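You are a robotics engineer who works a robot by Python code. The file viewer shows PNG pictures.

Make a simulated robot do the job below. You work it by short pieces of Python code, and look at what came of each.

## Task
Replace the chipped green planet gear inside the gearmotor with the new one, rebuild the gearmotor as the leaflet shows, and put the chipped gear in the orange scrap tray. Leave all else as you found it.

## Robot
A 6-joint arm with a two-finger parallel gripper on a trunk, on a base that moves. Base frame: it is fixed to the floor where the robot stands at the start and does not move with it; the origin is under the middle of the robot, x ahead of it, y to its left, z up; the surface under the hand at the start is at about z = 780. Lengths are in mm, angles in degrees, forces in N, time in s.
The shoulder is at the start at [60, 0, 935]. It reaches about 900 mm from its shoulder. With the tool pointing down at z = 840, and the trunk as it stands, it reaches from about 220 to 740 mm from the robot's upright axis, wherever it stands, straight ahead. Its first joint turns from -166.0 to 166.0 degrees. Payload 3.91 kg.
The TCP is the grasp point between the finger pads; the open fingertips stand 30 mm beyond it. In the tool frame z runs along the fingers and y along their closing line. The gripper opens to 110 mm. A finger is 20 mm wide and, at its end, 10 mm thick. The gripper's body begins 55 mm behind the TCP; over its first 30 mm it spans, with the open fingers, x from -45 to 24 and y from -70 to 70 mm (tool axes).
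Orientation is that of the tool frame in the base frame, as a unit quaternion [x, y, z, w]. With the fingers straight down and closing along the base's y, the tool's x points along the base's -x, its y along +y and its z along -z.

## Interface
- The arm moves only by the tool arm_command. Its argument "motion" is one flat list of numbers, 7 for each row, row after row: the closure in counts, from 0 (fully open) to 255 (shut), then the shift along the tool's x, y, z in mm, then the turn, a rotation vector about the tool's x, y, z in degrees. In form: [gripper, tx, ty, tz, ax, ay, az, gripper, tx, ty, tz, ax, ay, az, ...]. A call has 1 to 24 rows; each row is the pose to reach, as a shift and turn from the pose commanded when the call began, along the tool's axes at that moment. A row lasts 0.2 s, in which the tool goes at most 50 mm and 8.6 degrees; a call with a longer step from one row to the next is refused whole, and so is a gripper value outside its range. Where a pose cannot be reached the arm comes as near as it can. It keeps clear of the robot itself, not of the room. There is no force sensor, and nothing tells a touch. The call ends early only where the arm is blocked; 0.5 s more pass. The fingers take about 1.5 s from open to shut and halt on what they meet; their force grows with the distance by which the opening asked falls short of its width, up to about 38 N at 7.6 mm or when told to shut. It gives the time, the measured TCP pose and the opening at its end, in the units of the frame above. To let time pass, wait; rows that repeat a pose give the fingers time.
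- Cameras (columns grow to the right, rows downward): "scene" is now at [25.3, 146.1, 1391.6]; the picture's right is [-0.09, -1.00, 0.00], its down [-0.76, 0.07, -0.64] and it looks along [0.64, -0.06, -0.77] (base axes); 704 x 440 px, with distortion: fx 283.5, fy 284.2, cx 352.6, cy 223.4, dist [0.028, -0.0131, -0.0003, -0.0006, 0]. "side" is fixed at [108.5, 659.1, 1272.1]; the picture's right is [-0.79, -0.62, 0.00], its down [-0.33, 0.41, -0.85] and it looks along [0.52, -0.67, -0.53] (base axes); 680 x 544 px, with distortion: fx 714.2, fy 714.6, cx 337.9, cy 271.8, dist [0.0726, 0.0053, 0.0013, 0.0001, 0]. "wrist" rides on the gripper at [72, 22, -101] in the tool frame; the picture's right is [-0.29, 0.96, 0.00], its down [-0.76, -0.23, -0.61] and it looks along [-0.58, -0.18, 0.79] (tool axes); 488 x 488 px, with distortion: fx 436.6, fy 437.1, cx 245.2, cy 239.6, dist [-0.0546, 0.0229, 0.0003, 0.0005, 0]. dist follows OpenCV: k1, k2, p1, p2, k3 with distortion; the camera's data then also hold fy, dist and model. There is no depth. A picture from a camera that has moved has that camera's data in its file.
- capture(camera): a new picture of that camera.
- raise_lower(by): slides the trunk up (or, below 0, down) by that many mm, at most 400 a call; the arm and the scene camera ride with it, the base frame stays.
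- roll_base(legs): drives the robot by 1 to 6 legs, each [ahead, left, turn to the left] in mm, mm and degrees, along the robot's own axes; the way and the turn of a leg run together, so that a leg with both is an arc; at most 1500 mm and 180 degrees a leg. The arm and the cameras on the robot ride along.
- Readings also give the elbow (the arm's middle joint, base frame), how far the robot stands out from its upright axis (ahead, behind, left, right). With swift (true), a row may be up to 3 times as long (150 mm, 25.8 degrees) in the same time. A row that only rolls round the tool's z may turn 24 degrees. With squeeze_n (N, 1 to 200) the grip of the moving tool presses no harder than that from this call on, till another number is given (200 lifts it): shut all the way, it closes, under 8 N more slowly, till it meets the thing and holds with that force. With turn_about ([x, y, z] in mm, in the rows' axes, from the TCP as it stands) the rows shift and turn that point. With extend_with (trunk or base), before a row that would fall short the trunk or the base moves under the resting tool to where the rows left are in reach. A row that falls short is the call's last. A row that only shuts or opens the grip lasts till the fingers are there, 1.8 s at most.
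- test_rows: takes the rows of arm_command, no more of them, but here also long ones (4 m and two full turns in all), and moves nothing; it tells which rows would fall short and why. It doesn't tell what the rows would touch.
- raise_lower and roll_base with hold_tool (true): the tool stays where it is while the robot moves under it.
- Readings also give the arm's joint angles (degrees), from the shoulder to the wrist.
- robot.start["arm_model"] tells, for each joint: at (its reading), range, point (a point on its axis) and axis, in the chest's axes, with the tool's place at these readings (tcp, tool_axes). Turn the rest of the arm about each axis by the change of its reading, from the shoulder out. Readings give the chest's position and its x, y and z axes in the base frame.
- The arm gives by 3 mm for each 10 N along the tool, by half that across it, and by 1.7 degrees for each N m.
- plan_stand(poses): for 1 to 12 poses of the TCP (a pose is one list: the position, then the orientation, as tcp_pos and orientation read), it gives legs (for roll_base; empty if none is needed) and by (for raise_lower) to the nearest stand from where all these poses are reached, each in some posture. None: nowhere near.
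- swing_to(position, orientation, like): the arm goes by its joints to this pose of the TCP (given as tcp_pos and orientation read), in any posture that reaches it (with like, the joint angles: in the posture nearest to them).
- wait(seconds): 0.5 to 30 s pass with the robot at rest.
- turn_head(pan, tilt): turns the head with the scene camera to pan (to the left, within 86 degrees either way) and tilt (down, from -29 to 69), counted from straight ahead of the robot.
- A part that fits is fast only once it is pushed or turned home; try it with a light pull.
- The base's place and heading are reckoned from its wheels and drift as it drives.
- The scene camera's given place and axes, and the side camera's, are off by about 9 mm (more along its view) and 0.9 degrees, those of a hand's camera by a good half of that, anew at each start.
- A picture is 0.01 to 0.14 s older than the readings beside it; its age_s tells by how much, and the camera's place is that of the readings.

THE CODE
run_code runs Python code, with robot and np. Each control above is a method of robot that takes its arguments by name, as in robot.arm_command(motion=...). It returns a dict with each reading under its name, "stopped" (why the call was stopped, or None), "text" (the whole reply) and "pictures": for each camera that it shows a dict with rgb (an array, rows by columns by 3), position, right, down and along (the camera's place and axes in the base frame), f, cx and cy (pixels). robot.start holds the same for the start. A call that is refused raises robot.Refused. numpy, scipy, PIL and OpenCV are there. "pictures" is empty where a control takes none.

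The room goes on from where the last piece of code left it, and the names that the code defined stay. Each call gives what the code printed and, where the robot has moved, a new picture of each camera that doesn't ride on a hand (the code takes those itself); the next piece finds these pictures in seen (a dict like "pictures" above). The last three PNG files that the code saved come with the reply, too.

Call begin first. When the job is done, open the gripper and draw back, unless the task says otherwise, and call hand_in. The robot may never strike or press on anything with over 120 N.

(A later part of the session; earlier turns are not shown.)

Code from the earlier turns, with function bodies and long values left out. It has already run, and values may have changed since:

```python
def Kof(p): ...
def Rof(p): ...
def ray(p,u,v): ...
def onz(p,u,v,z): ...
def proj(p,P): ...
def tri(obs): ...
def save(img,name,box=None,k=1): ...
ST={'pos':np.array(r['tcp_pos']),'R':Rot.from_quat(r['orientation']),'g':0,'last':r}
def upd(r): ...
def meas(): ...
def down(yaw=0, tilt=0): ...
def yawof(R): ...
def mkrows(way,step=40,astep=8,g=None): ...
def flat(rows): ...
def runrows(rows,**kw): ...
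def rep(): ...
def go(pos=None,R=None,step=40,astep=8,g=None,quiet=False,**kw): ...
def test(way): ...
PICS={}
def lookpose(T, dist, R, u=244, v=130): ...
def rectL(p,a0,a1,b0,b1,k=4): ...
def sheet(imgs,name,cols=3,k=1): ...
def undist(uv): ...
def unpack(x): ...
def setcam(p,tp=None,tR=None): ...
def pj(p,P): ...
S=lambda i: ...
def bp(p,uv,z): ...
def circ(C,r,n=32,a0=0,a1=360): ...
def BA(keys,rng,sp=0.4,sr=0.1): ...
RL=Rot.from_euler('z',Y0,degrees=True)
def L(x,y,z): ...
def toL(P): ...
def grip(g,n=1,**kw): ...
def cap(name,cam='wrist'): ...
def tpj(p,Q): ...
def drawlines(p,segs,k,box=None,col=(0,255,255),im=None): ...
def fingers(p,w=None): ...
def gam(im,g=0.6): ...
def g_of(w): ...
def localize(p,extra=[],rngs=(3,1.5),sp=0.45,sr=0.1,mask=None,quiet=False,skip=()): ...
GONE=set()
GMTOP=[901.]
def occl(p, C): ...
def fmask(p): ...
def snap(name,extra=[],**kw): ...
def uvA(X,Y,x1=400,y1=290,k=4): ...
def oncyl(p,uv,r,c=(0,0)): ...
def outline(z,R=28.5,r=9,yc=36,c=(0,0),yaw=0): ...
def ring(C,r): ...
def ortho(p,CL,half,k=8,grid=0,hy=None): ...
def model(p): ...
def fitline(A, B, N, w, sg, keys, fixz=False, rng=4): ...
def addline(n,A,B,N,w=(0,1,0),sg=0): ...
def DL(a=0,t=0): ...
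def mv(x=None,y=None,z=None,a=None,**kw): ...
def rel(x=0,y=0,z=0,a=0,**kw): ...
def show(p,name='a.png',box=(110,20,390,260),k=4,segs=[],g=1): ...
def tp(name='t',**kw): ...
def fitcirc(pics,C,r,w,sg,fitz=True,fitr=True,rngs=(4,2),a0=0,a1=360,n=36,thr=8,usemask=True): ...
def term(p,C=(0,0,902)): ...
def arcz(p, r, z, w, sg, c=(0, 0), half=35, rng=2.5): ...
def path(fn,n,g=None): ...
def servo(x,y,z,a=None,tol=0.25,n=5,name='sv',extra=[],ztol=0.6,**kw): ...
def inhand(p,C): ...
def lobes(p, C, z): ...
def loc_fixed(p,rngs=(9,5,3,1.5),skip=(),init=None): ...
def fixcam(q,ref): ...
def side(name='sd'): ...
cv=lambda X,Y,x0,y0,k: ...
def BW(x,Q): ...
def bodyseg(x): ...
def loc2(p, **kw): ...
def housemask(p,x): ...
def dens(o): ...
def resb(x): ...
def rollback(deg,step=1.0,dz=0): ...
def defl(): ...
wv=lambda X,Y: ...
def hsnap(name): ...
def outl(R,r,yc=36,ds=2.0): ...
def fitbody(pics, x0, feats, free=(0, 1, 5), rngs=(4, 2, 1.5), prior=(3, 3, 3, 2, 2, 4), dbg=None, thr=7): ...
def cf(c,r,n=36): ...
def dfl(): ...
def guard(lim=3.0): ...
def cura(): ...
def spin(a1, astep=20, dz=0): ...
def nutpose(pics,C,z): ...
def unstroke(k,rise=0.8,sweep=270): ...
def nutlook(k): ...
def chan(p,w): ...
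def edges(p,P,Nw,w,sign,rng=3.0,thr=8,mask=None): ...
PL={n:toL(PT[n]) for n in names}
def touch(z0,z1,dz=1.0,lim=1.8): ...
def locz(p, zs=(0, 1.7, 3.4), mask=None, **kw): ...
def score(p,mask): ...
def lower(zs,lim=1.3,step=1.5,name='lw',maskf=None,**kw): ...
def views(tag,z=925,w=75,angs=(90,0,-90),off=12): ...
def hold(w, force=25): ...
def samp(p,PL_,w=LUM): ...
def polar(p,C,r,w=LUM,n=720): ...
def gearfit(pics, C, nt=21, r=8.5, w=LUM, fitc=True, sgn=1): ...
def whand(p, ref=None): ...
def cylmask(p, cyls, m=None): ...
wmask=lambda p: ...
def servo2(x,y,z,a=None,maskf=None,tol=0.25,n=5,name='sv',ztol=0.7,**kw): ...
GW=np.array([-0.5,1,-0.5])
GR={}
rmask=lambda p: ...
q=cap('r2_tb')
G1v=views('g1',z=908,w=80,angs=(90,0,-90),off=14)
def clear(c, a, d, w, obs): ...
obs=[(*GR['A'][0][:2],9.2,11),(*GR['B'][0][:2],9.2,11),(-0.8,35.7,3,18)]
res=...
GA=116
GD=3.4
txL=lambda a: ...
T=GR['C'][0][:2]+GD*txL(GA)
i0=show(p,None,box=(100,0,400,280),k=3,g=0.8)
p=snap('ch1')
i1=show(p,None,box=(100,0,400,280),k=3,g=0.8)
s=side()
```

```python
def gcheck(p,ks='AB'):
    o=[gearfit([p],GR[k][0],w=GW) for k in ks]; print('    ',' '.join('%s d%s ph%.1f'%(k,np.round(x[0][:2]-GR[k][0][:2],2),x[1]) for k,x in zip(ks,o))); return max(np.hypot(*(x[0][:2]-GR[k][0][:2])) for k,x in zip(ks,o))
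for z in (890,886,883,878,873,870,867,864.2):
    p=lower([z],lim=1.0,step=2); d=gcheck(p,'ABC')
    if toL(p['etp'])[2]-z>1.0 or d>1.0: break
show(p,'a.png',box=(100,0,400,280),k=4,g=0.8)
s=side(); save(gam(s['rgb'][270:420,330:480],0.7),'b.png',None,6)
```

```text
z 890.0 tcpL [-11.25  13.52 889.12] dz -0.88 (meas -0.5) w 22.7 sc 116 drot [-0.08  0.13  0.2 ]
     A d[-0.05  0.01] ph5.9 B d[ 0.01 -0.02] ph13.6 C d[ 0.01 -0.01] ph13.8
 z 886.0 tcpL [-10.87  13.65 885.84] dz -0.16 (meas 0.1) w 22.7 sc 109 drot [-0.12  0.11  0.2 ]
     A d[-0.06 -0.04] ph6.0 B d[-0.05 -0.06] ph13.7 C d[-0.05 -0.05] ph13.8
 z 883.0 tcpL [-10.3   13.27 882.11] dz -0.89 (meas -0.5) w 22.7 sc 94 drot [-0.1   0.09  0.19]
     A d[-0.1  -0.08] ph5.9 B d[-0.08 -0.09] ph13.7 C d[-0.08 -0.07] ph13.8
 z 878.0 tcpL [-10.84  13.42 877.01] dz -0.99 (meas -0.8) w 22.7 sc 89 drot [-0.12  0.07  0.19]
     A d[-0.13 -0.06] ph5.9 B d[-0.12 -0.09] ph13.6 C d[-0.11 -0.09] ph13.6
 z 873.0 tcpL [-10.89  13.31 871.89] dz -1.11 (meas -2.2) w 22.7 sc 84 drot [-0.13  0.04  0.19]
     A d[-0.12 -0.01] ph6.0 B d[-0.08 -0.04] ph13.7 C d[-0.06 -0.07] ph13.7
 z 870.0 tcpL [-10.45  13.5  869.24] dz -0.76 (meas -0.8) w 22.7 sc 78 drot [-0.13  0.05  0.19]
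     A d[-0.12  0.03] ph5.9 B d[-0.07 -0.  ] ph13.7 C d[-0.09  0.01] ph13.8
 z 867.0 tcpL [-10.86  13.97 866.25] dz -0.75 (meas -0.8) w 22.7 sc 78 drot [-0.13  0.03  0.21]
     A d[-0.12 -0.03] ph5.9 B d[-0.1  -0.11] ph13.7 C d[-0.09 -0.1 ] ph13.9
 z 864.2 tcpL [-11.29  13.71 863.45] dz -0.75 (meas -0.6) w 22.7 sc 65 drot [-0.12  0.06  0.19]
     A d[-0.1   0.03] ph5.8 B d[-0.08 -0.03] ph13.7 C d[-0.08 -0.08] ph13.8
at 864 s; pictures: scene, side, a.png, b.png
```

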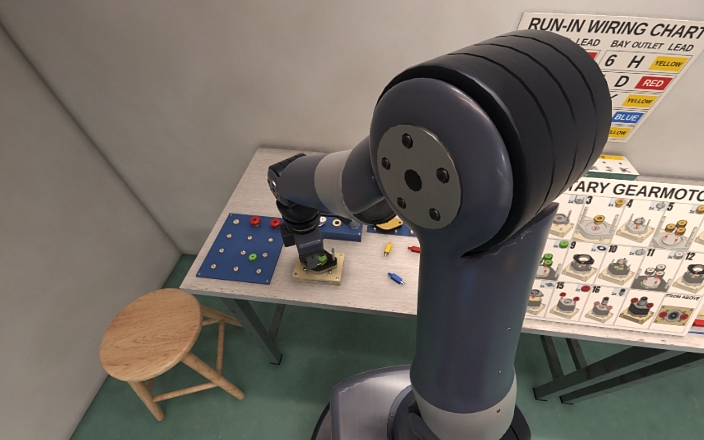

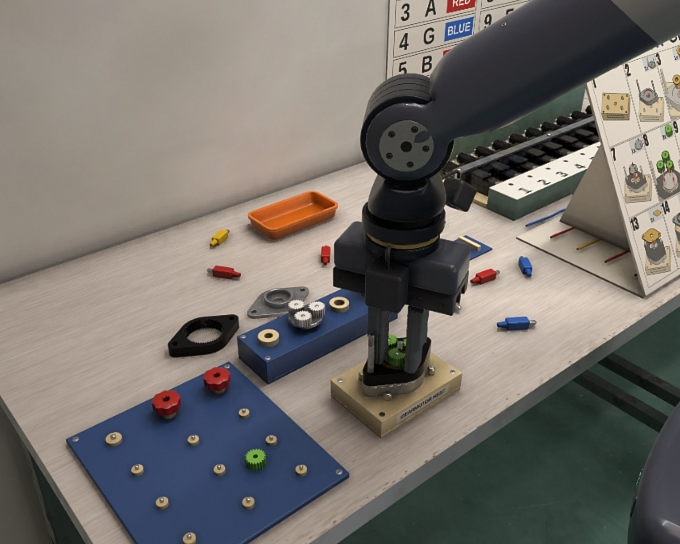

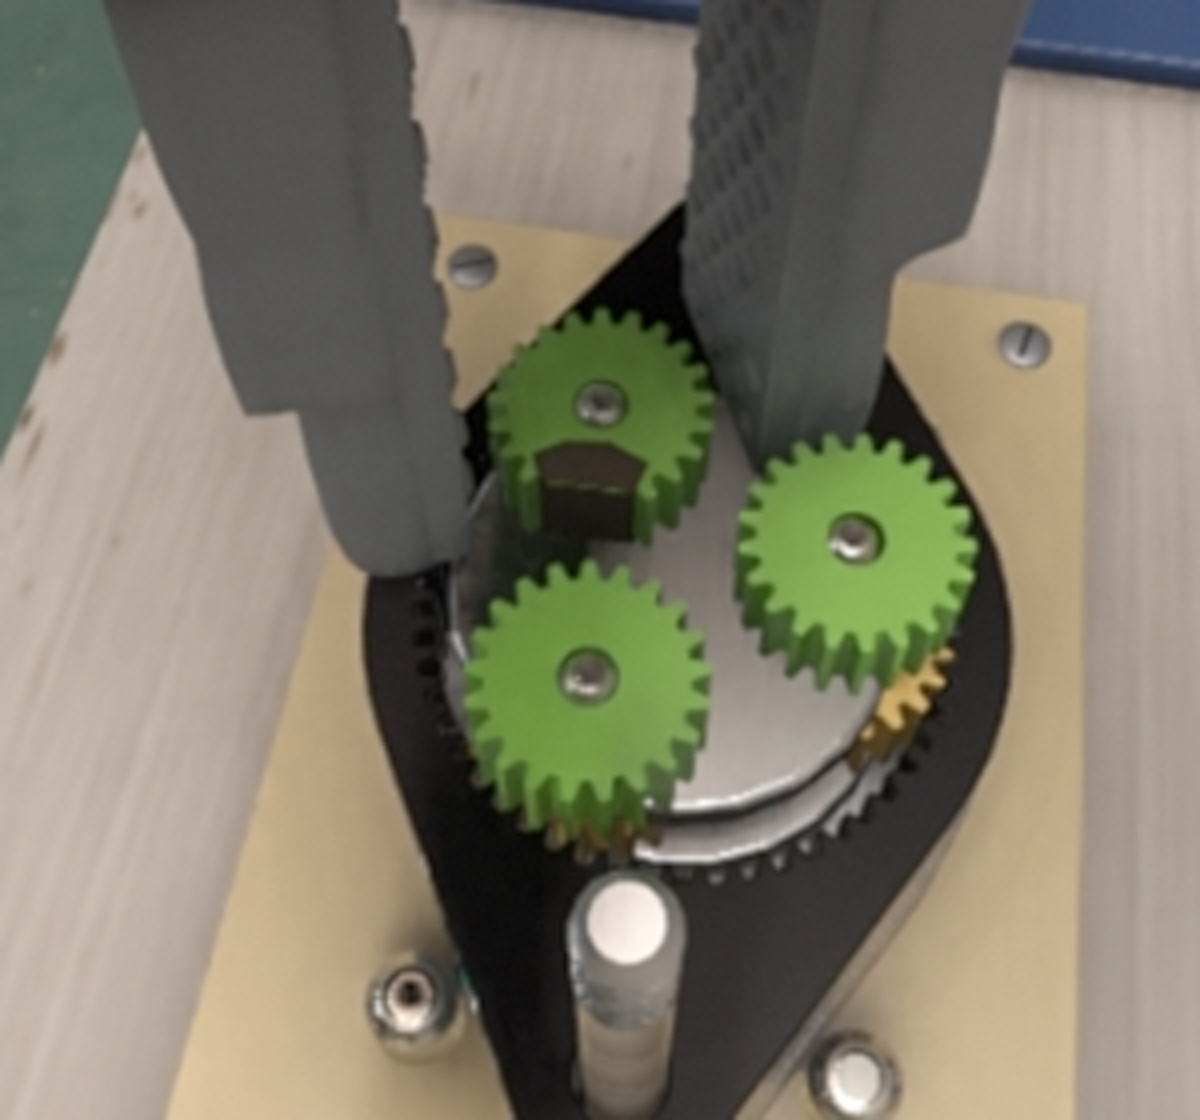

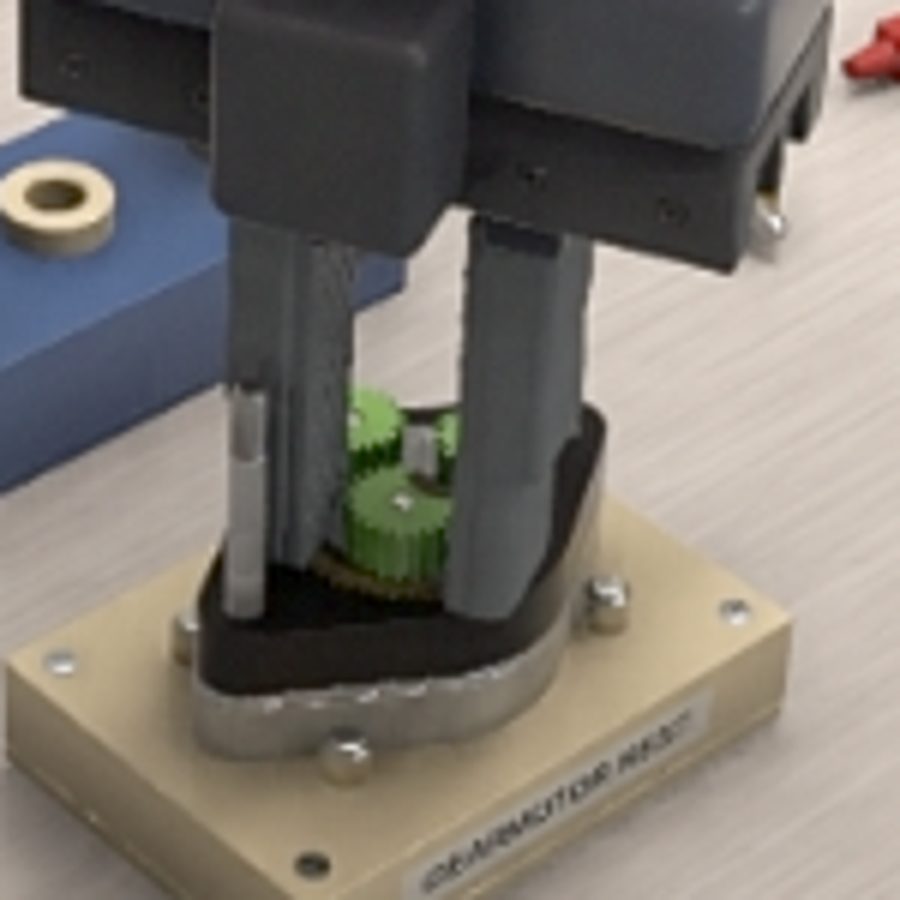

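```python
rel(0.3,0.1,0.4,quiet=True)
print(grip(g_of(12),n=6,squeeze_n=7)); p=snap('ch2'); gcheck(p,'ABC')
print(grip(g_of(12),n=2,squeeze_n=14)); p=snap('ch3'); gcheck(p,'ABC'); defl(); CHg=dict(p=p,tcp=toL(p['etp']),C=gearfit([p],GR['C'][0],w=GW))
i0=show(p,None,box=(100,0,400,280),k=3,g=0.8)
rel(z=4,step=1.5,quiet=True); q=snap('ch4'); gcheck(q,'AB'); defl()
sheet([i0,show(q,None,box=(100,0,400,280),k=3,g=0.8)],'a.png',cols=2)
```

```text
15.2
loc: tcpL [-10.51  14.44 863.98] dL [ 0.37  0.4  -0.62] drot [ 0.04 -0.01  0.22] sd [0.13 0.19 0.19] rms 0.45 55 N1 P12 n-x n+x 
     A d[-0.09  0.51] ph5.3 B d[-0.2   0.56] ph13.2 C d[-0.1   1.45] ph12.9
15.1
loc: tcpL [-10.37  14.04 863.89] dL [ 0.51 -0.   -0.71] drot [-0.07  0.04  0.21] sd [0.13 0.19 0.19] rms 0.48 55 N1 P12 n-x n+x 
     A d[-0.04  0.41] ph5.2 B d[-0.15  0.46] ph13.2 C d[0.03 0.92] ph12.9
defl L [-0.41 -0.83 -1.1 ] rot [0.15 0.31 0.1 ]
loc: tcpL [-10.57  14.21 868.15] dL [ 0.3   0.17 -0.45] drot [-0.04  0.04  0.21] sd [0.13 0.2  0.19] rms 0.44 54 N1 P12 n-x n+x 
     A d[-0.24  0.38] ph5.7 B d[-0.08  0.33] ph13.7
defl L [0.61 0.53 0.7 ] rot [0.15 0.31 0.1 ]
at 870 s; pictures: scene, side, a.png
```

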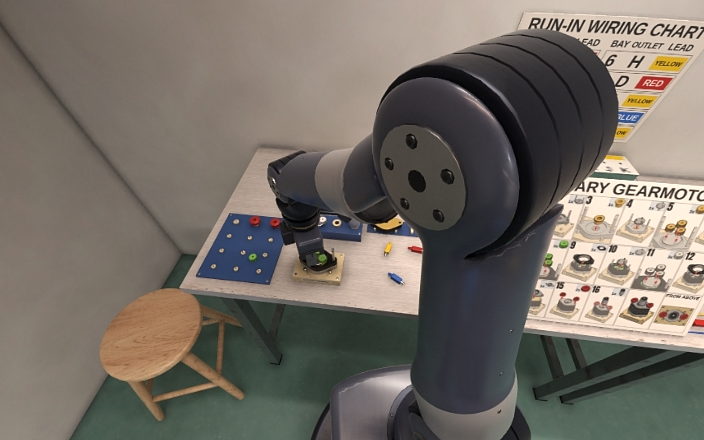

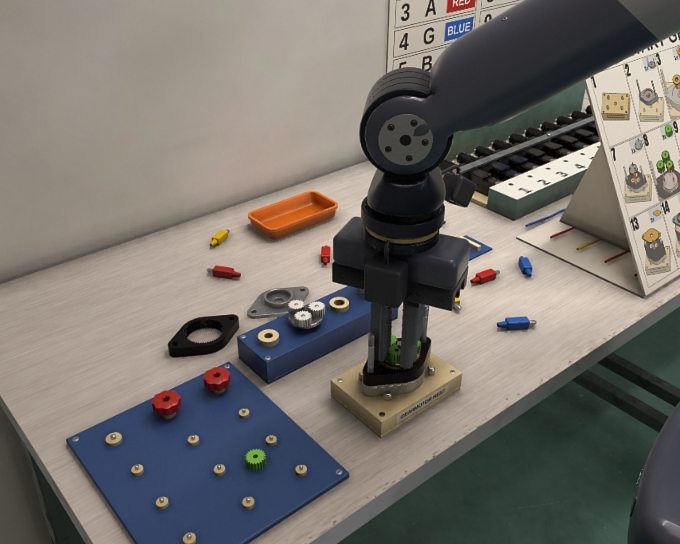

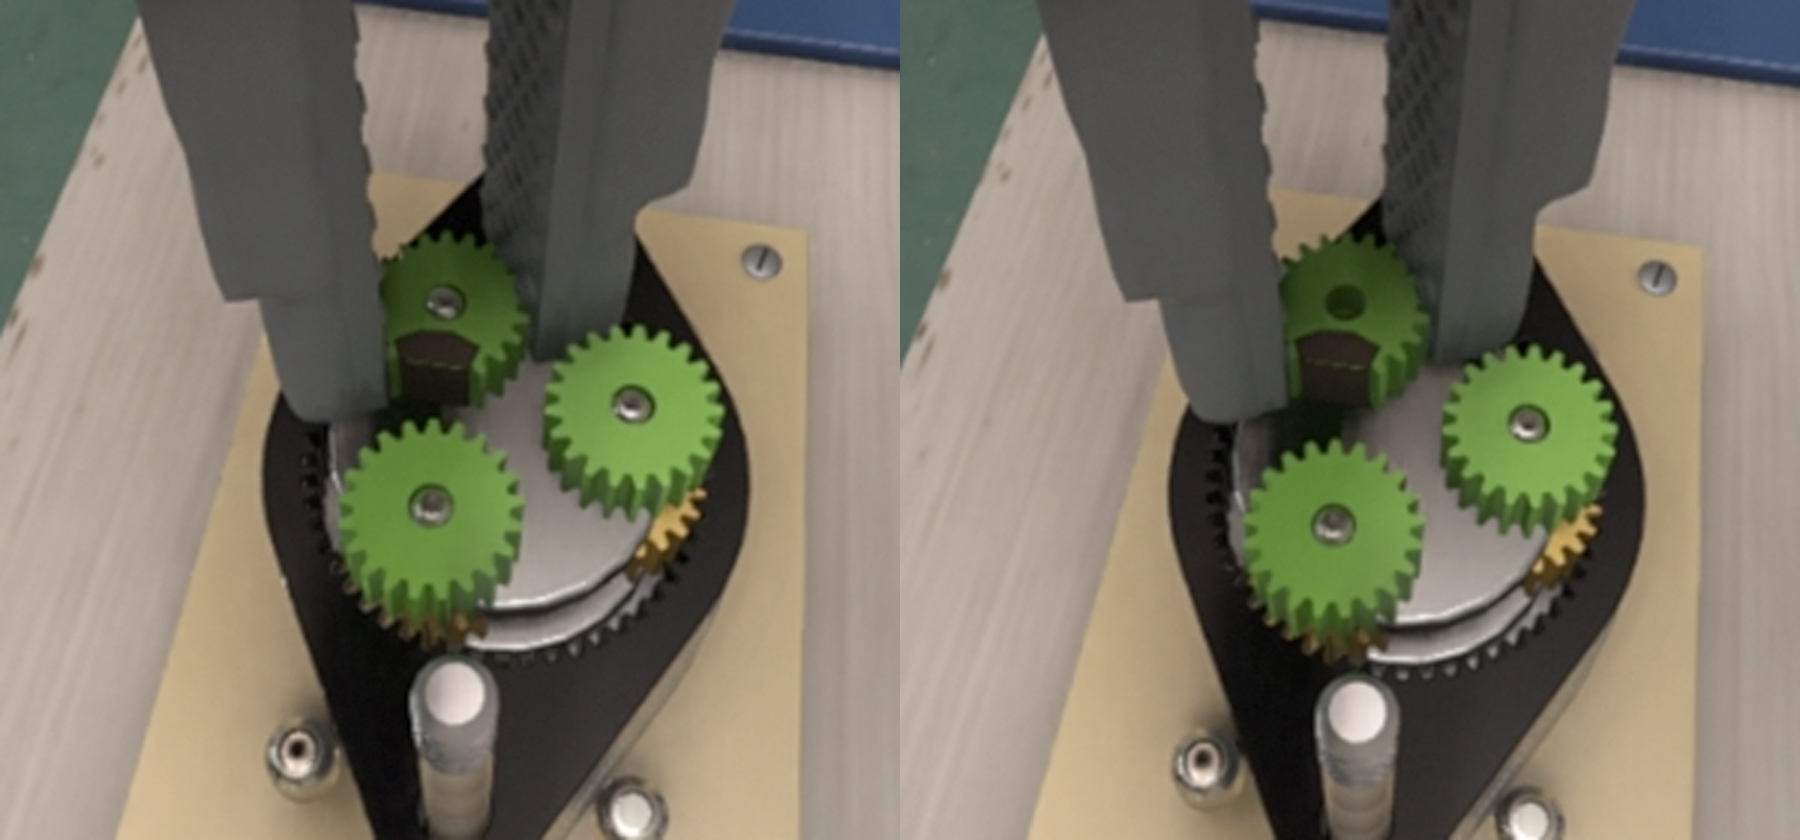

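```python
mv(z=872,step=1.5,quiet=True); q=snap('ch5',quiet=True); gcheck(q,'AB')
mv(z=878,step=1.5,quiet=True); q=snap('ch6',quiet=True); gcheck(q,'AB')
mv(z=910,step=4,quiet=True); q=snap('ch7'); gcheck(q,'AB')
def ghand(p,h=-23.3,c0=None):
    # held green gear: bore centre relative to the TCP in L axes (picture only), top h below the TCP
    q=dict(p); setcam(q,p['cpos'],p['cR']); c=toL(p['cpos']); a=cura_of(p); c0=-GD*txL(a) if c0 is None else c0
    x,n,sd=fitcirc([q],np.r_[c[:2]+c0,c[2]+h],2.0,GW,-1,fitz=False,fitr=False,rngs=(5,2,1.5),n=24,thr=3,usemask=False)
    print('  gear in hand',x[:2]-c[:2],n,sd); return x[:2]-c[:2]
def cura_of(p): 
    v=RL.inv().apply(p['cR'].apply([-1,0,0])); return np.degrees(np.arctan2(v[1],v[0]))
print(cura_of(q)); ghand(PICS['ch3']); ghand(PICS['ch4']); CHo=ghand(q)
sheet([show(PICS['ch6'],None,box=(100,0,400,280),k=3,g=0.8),show(q,None,box=(100,0,400,280),k=3,g=0.8)],'a.png',cols=2)
s=side(); save(gam(s['rgb'][270:420,330:480],0.7),'b.png',None,6)
```

```text
A d[-0.51  0.62] ph5.8 B d[-0.24  0.63] ph13.7
     A d[-0.47  0.49] ph5.8 B d[-0.2   0.52] ph13.7
loc: tcpL [-11.08  13.71 909.49] dL [-0.2  -0.33 -0.51] drot [-0.    0.12  0.2 ] sd [0.17 0.16 0.23] rms 0.40 98 K2 N1 P11 P12 n-x n+x n+y 
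     A d[-0.43  0.64] ph5.9 B d[-0.15  0.69] ph13.6
116.00000000000001
  gear in hand [ 1.51 -2.93] 24 0.81
  gear in hand [ 1.09 -3.11] 21 0.67
  gear in hand [ 1.5  -3.01] 23 0.55
at 875 s; pictures: scene, side, a.png, b.png
```

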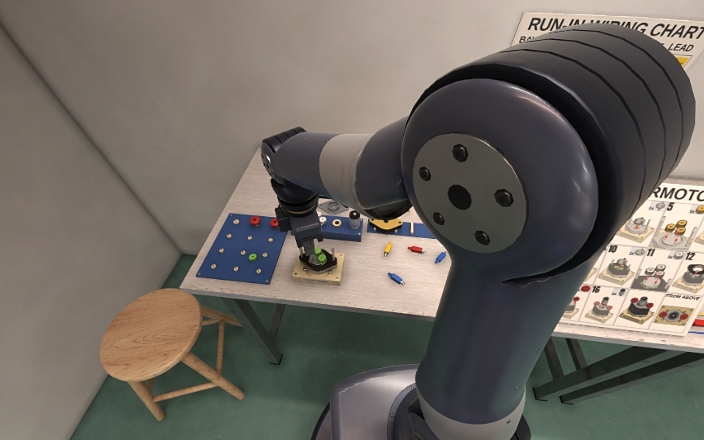

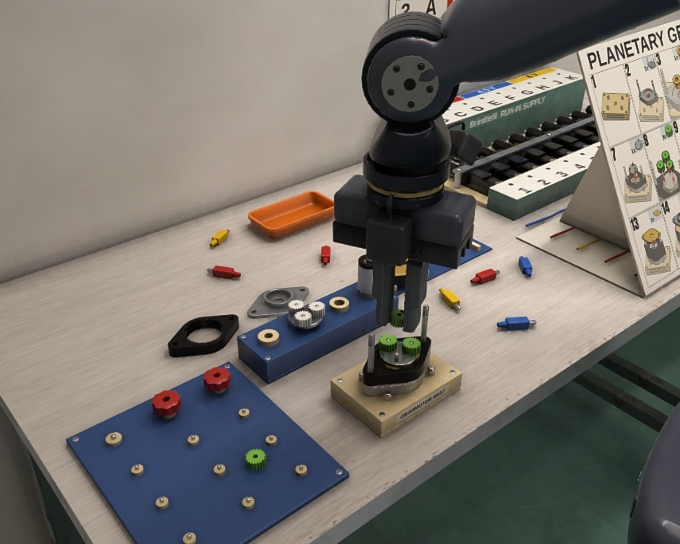

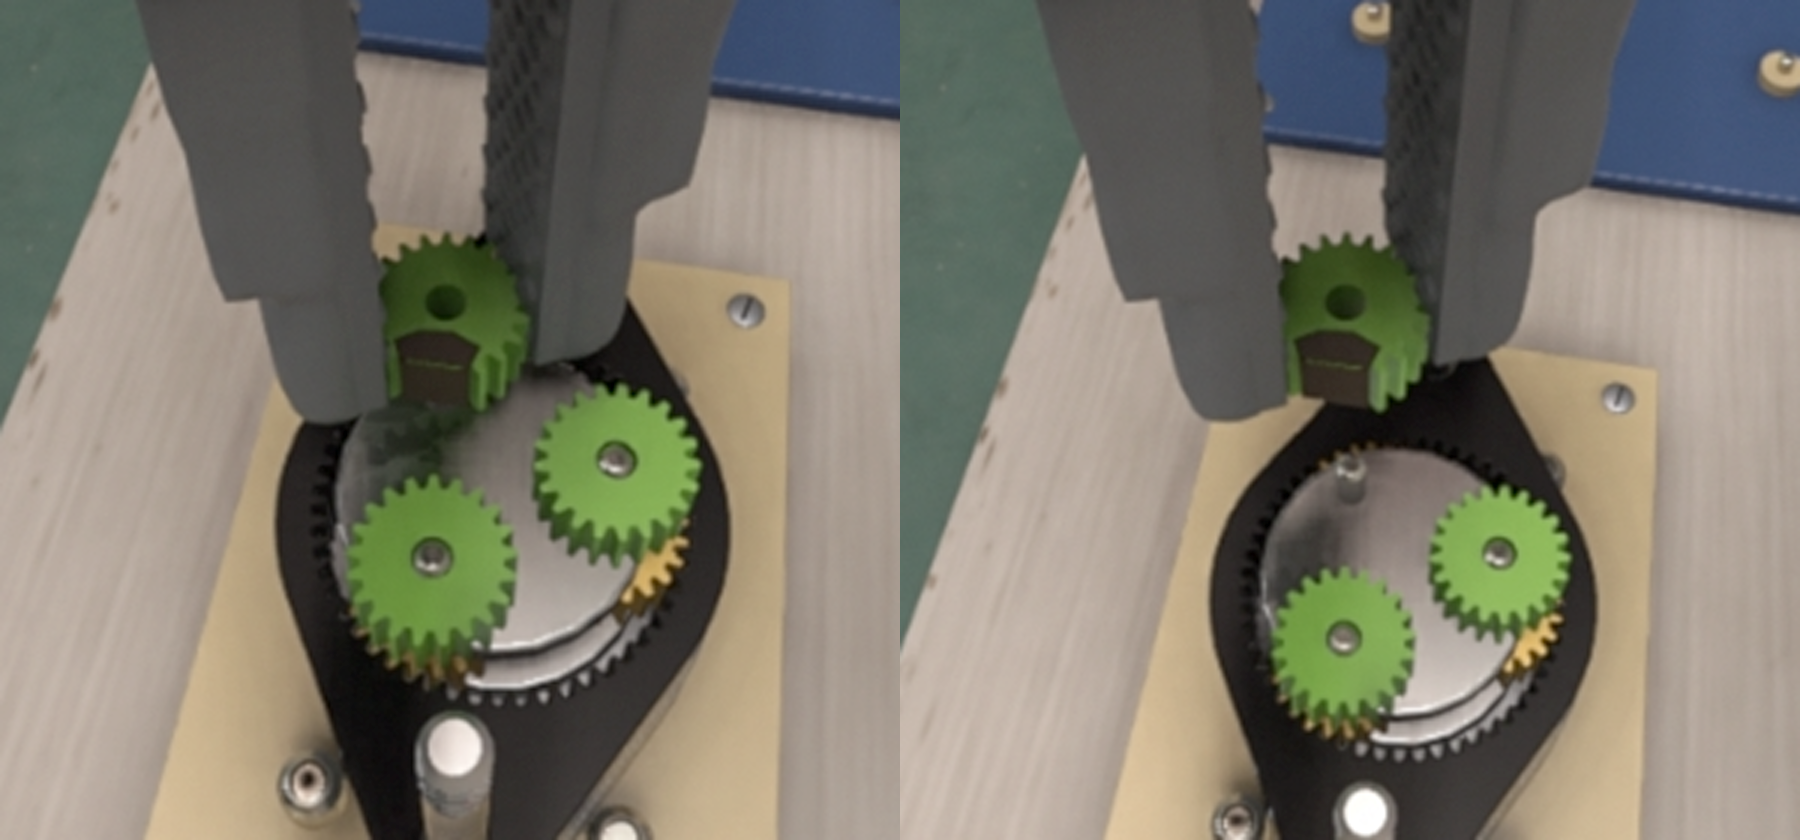

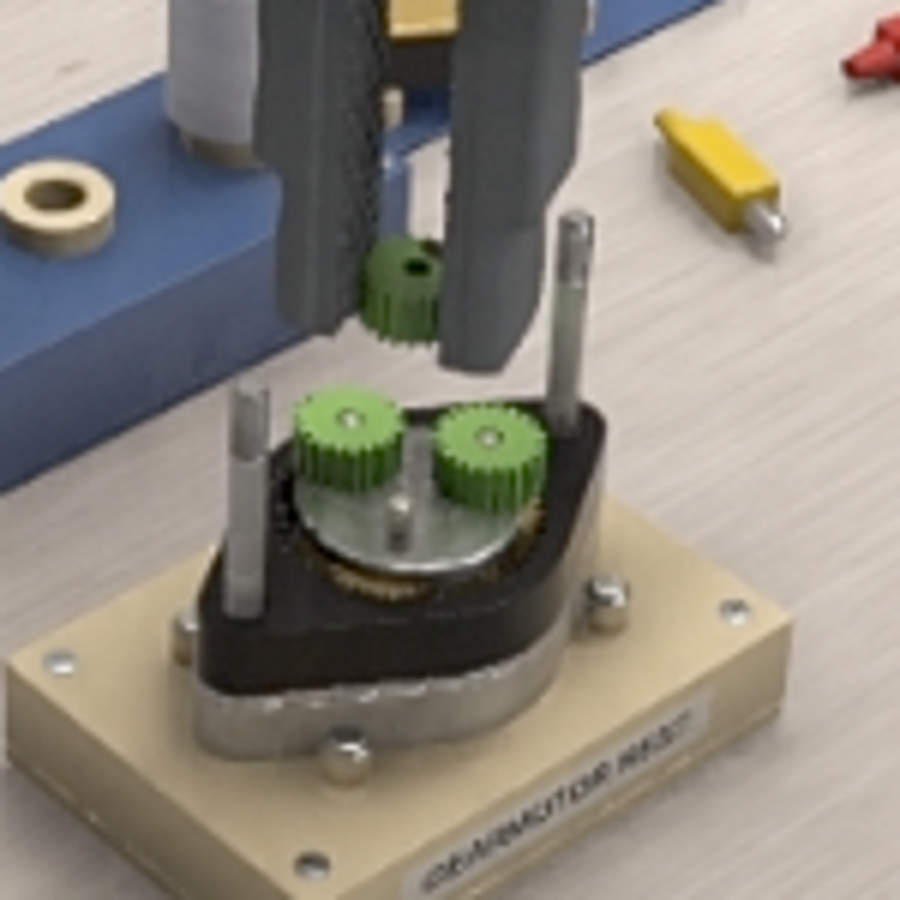

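```python
gmask=lambda p: cylmask(p,[(-GD*txL(cura_of(p)),10.5,-34,-22)])
T=PL['P20'][:2]-CHo
mv(z=915,quiet=True); mv(T[0],T[1],915,step=25,quiet=True); mv(z=860,step=15,quiet=True)
q=snap('pk0'); i0=show(q,None,box=(100,0,400,280),k=3,g=0.8)
GONE.add('P20')
p=servo2(T[0],T[1],831,maskf=gmask,step=6)
for z in (828,826,824,822,820.9):
    p=lower([z],maskf=gmask,lim=0.8); o=ghand(p)
    if toL(p['etp'])[2]-z>0.8 or np.hypot(*(o-CHo))>0.8: break
sheet([i0,show(p,None,box=(100,0,400,280),k=3,g=0.8)],'a.png',cols=2)
s=side(); save(gam(s['rgb'][400:520,110:230],0.8),'b.png',None,6)
```

```text
loc: tcpL [ 17.58 252.09 859.95] dL [ 0.06 -0.47 -0.05] drot [0.02 0.08 0.08] sd [0.1  0.12 0.08] rms 0.43 101 B2 P00 P10 P20 P30 
servo 4 tcpL [ 17.42 252.22 831.08] cmd [ 18.01 253.11 831.04] drot [-0.04  0.   -0.01]
localize: no features
 z 828.0 tcpL [ 17.09 252.54 828.5 ] dz 0.50 (meas 0.4) w 15.1 sc 51 drot [-0.01 -0.01  0.01]
  gear in hand [ 1.5  -2.92] 21 0.63
localize: no features
localize: no features
 z 826.0 tcpL [ 17.17 252.3  826.49] dz 0.49 (meas 1.5) w 15.1 sc 50 drot [-0.01 -0.01  0.01]
  gear in hand [ 1.6  -2.91] 20 0.64
 z 824.0 tcpL [ 17.85 253.21 824.  ] dz 0.00 (meas -0.6) w 15.1 sc 54 drot [-0.   -0.03  0.  ]
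  gear in hand [ 1.5  -2.97] 22 0.69
localize: no features
 z 822.0 tcpL [ 17.32 252.9  822.39] dz 0.39 (meas 0.9) w 15.1 sc 57 drot [0.05 0.02 0.04]
  gear in hand [ 1.51 -3.08] 19 0.7
localize: no features
 z 820.9 tcpL [ 17.6  252.62 820.92] dz 0.02 (meas 1.4) w 15.1 sc 52 drot [0.06 0.03 0.04]
  gear in hand [ 1.58 -3.06] 15 0.81
at 893 s; pictures: scene, side, a.png, b.png
```

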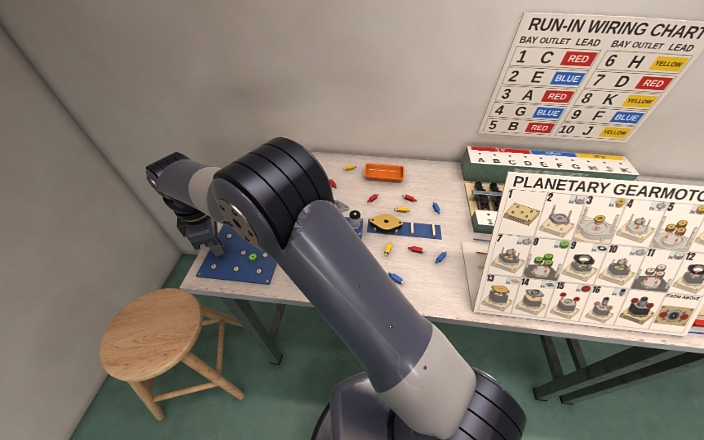

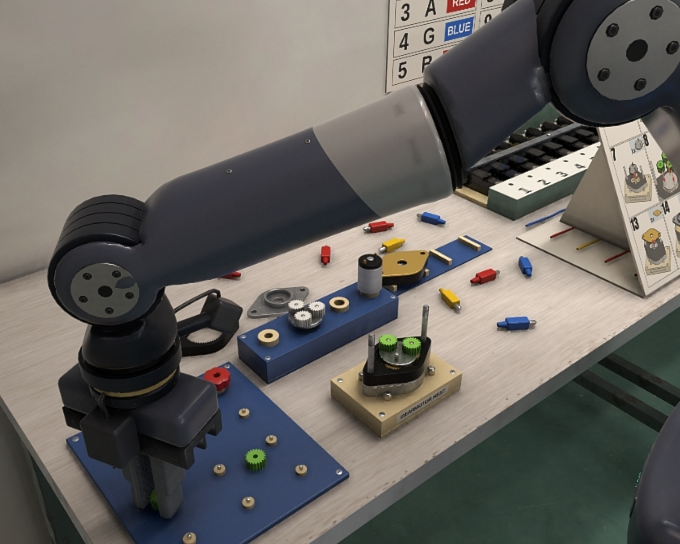

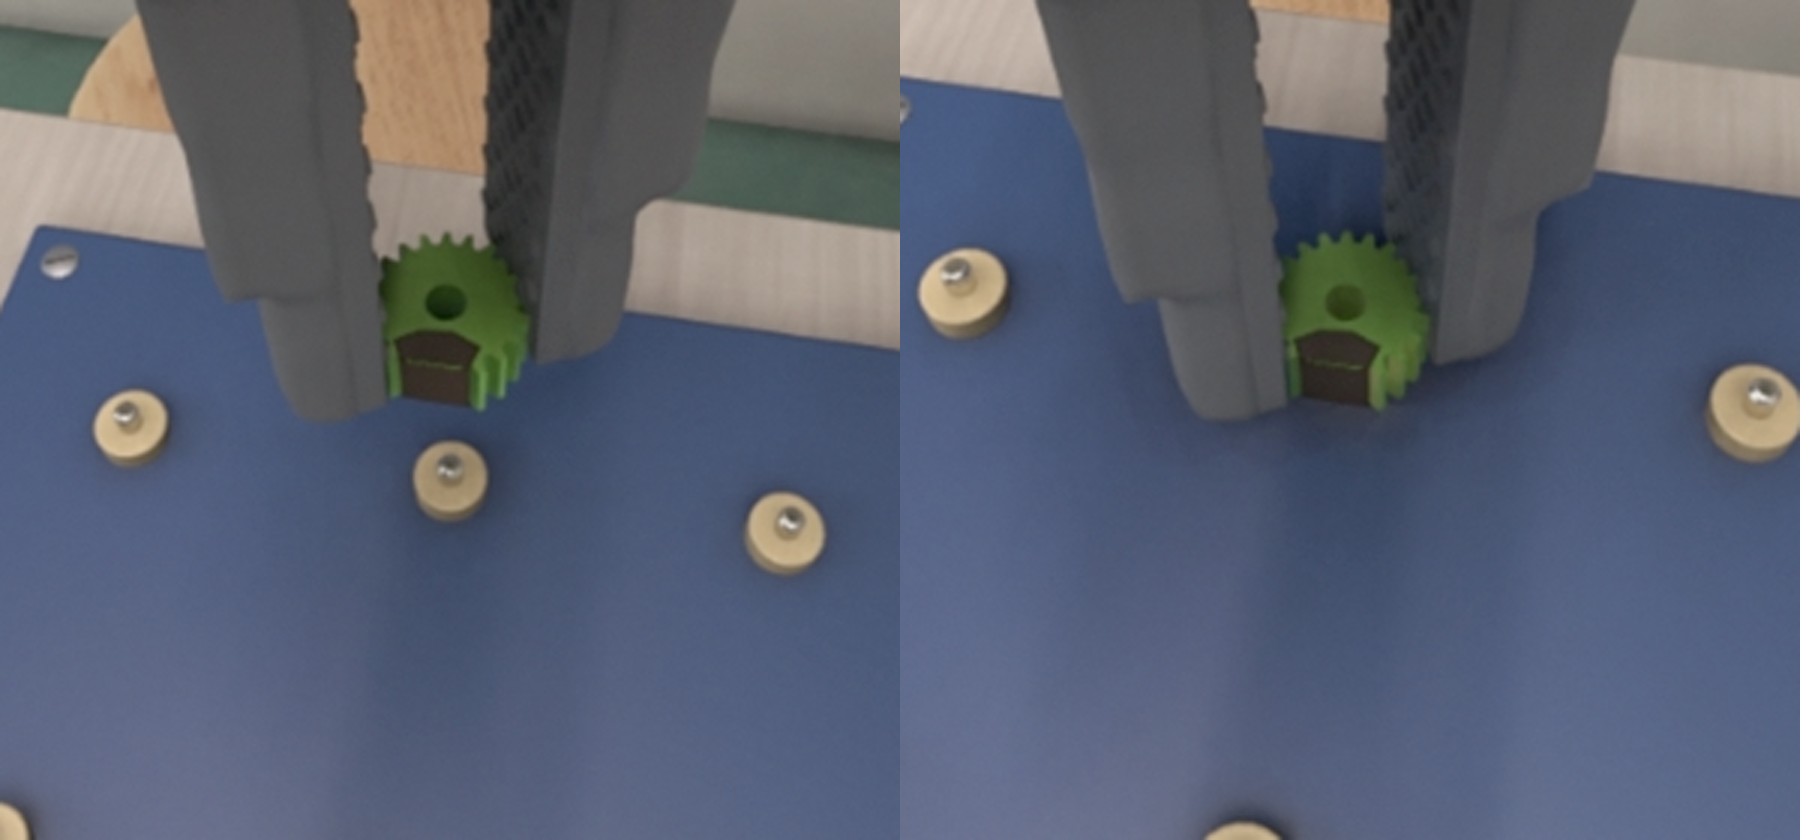

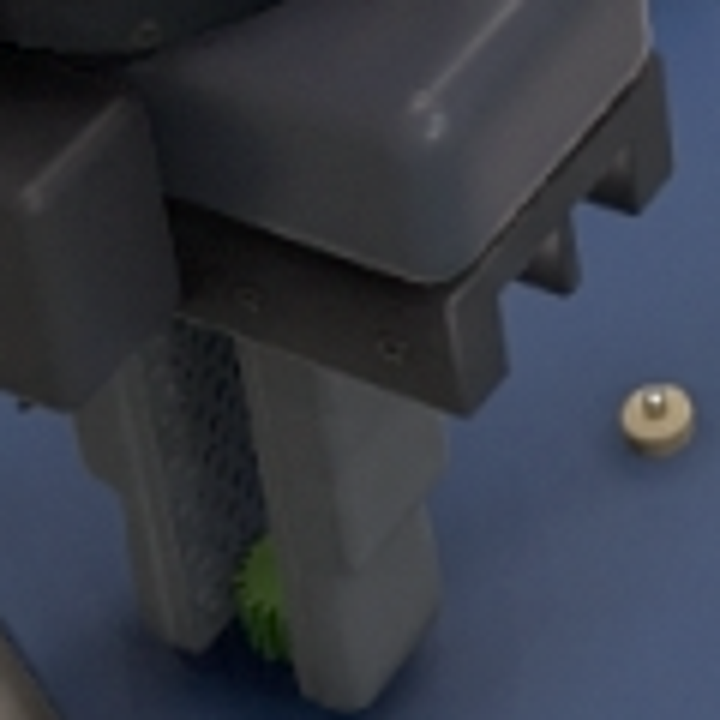

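```python
print(grip(g_of(24),n=2)); CHpark=dict(cmd=toL(ST['pos']),a=cura()); mv(z=832,step=4,quiet=True); mv(z=855,step=10,quiet=True); q=snap('pk1'); i0=show(q,None,box=(100,0,400,280),k=3,g=0.8)
grip(g_of(50)); NG=[]
for a in (116,26,-64):
    spin(a); u=txL(a); mv(6.8-8*u[0],164.9-8*u[1],850,quiet=True); NG.append(snap('ng_%d'%a))
NGc=gearfit(NG,PL['G'],w=GW); print(NGc); NGb=fitcirc(NG,PL['G'],2.0,GW,-1,rngs=(3,1.5),n=24,thr=4); print(NGb)
save(i0,'a.png'); sheet([gam(ortho(q,NGc[0],14,20),0.8) for q in NG],'b.png',cols=3)
```

```text
24.2
loc: tcpL [ 17.38 252.33 855.05] dL [-0.62 -0.79  0.05] drot [-0.07 -0.04  0.11] sd [0.12 0.11 0.1 ] rms 0.43 60 B2 P10 P30 
loc: tcpL [ 10.37 156.78 849.85] dL [ 0.06 -0.93 -0.15] drot [-0.13 -0.01  0.16] sd [0.05 0.06 0.06] rms 0.54 186 B4 G P00 P11 P12 P21 P22 P31 P32 
loc: tcpL [ -1.43 160.72 850.19] dL [-1.04 -0.68  0.19] drot [-0.03  0.   -0.01] sd [0.06 0.09 0.1 ] rms 0.59 126 G P11 P21 P22 P31 P32 
loc: tcpL [  2.89 172.12 850.01] dL [-0.4   0.03  0.01] drot [ 0.1  -0.02  0.07] sd [0.09 0.08 0.1 ] rms 0.56 108 G P11 P21 P22 P31 
(array([  6.75, 164.82, 793.57]), np.float64(12.886979684766773), np.float64(0.9701935111031648))
(array([  6.75, 164.79, 793.48,   2.19]), 34, np.float64(0.52))
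at 904 s; pictures: scene, side, a.png, b.png
```

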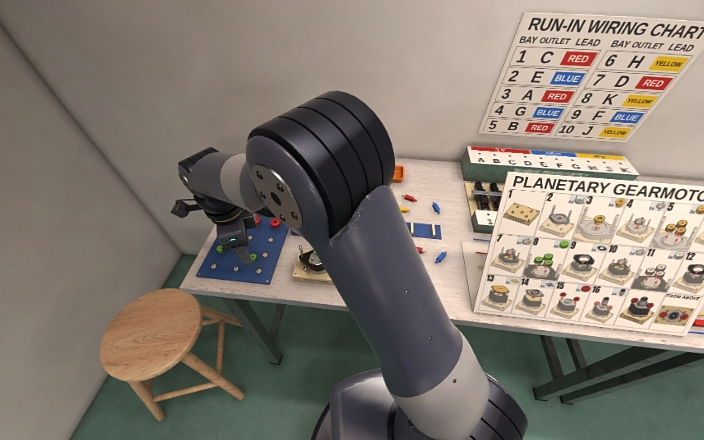

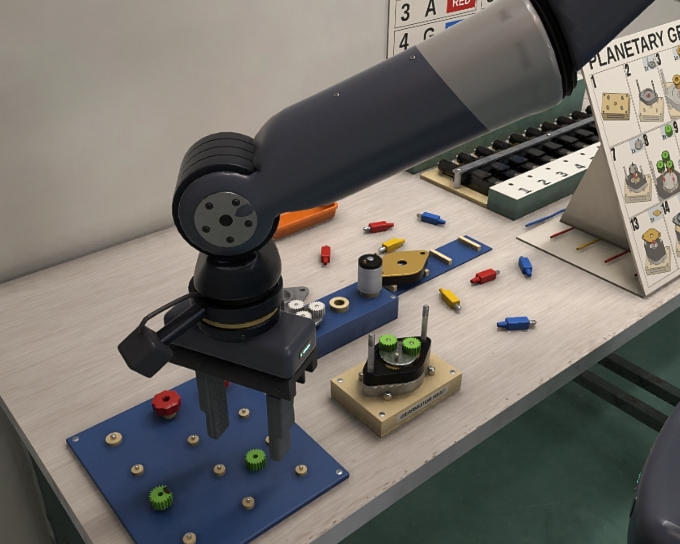

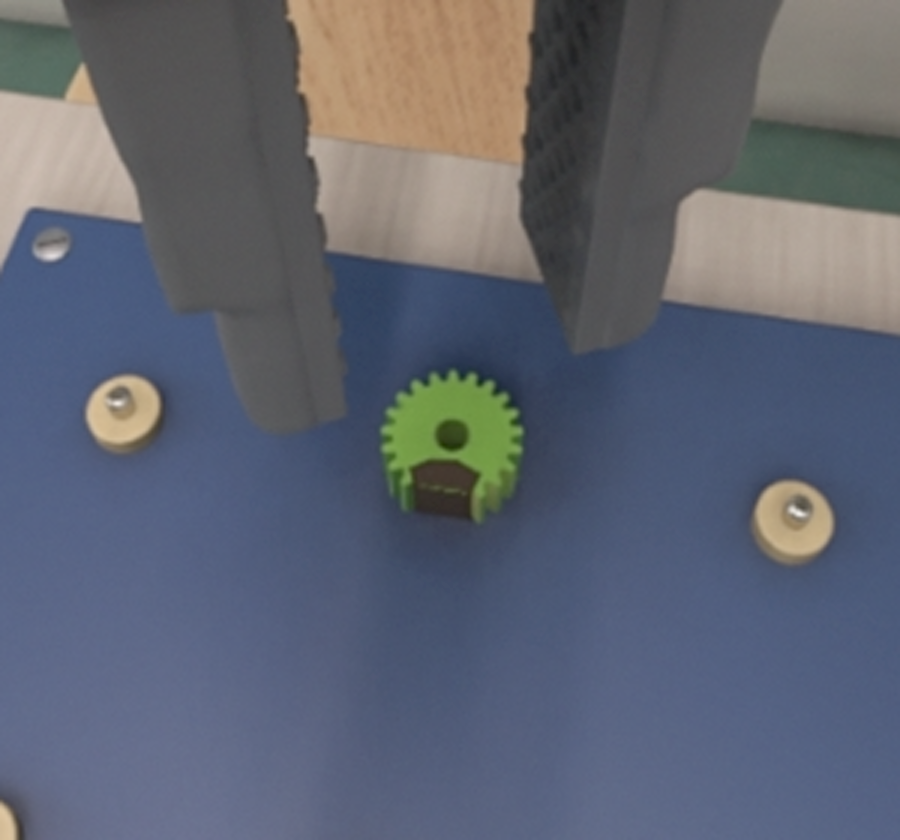

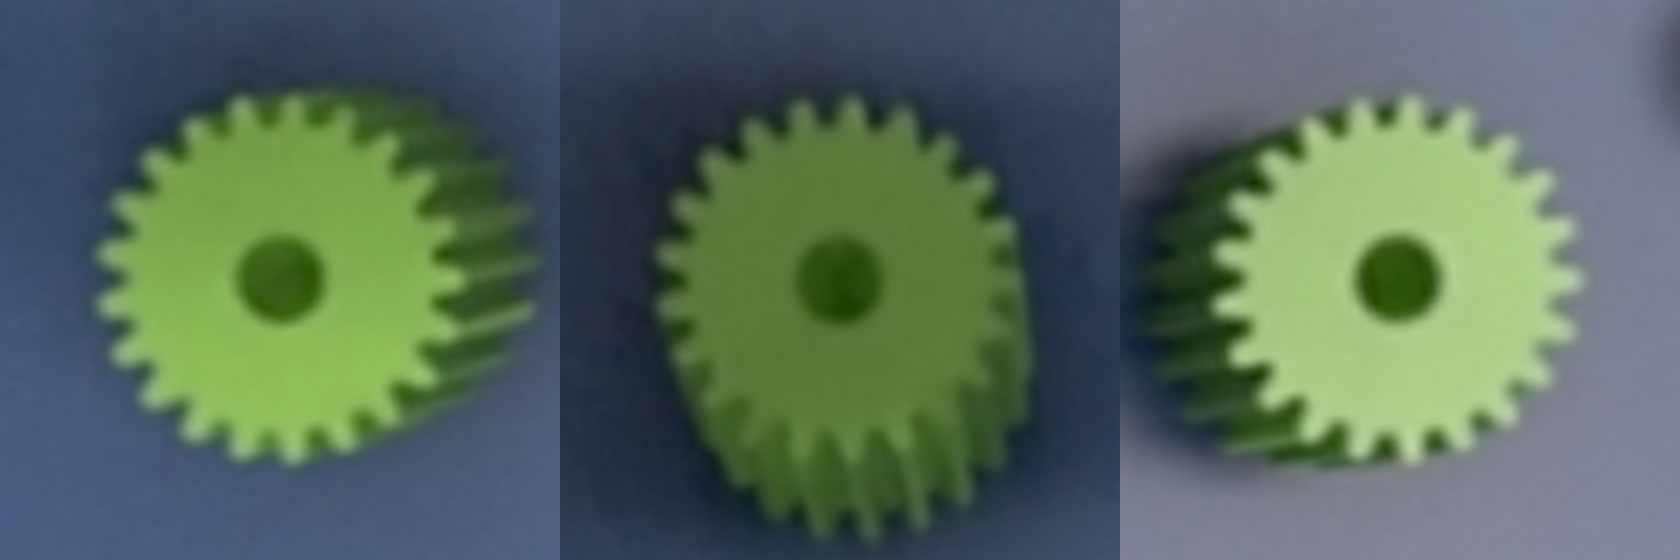

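```python
spin(26); spin(115.1); grip(g_of(24)); T=NGc[0][:2]+GD*txL(115.1)
p=servo(T[0],T[1],830,115.1,name='ng0',step=8,n=3)
GONE.add('G')
p=lower([822,818.5,817.2],step=2,lim=1.0)
print(grip(g_of(12),n=6,squeeze_n=7)); print(grip(g_of(12),n=2,squeeze_n=16)); p=snap('ng1',mask=gmask(cap('t'))); NGh=793.55-toL(p['etp'])[2]; print('h',NGh); NGo=ghand(p,NGh)
i0=show(p,None,box=(100,0,400,280),k=3,g=0.8)
mv(z=835,step=4,quiet=True); q=snap('ng2',mask=gmask(cap('t'))); ghand(q,NGh)
sheet([i0,show(q,None,box=(100,0,400,280),k=3,g=0.8)],'a.png',cols=2)
```

```text
servo 2 tcpL [  5.27 167.84 830.24] cmd [  5.57 168.19 829.68] drot [-0.15 -0.    0.01]
 z 822.0 tcpL [  5.07 168.23 822.05] dz 0.05 (meas -0.4) w 24.2 sc 90 drot [-0.17  0.02  0.01]
localize: no features
 z 818.5 tcpL [  5.05 168.03 818.82] dz 0.32 (meas 0.3) w 24.2 sc 85 drot [-0.17  0.03 -0.  ]
 z 817.2 tcpL [  5.36 168.6  817.34] dz 0.14 (meas -0.1) w 24.2 sc 84 drot [-0.16  0.01  0.01]
15.5
14.9
loc: tcpL [  5.41 167.96 817.57] dL [-0.17 -0.23  0.37] drot [-0.07  0.03  0.03] sd [0.04 0.04 0.06] rms 0.57 132 B4 P10 P11 P12 P22 P32 
h -24.01953624729117
  gear in hand [ 1.54 -3.43] 1 0.0
loc: tcpL [  5.03 168.31 835.08] dL [-0.54  0.12  0.08] drot [-0.06  0.04  0.03] sd [0.06 0.05 0.07] rms 0.45 130 B4 P10 P11 P12 P22 P32 
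  gear in hand [ 1.47 -3.22] 24 0.52
at 921 s; pictures: scene, side, a.png
```

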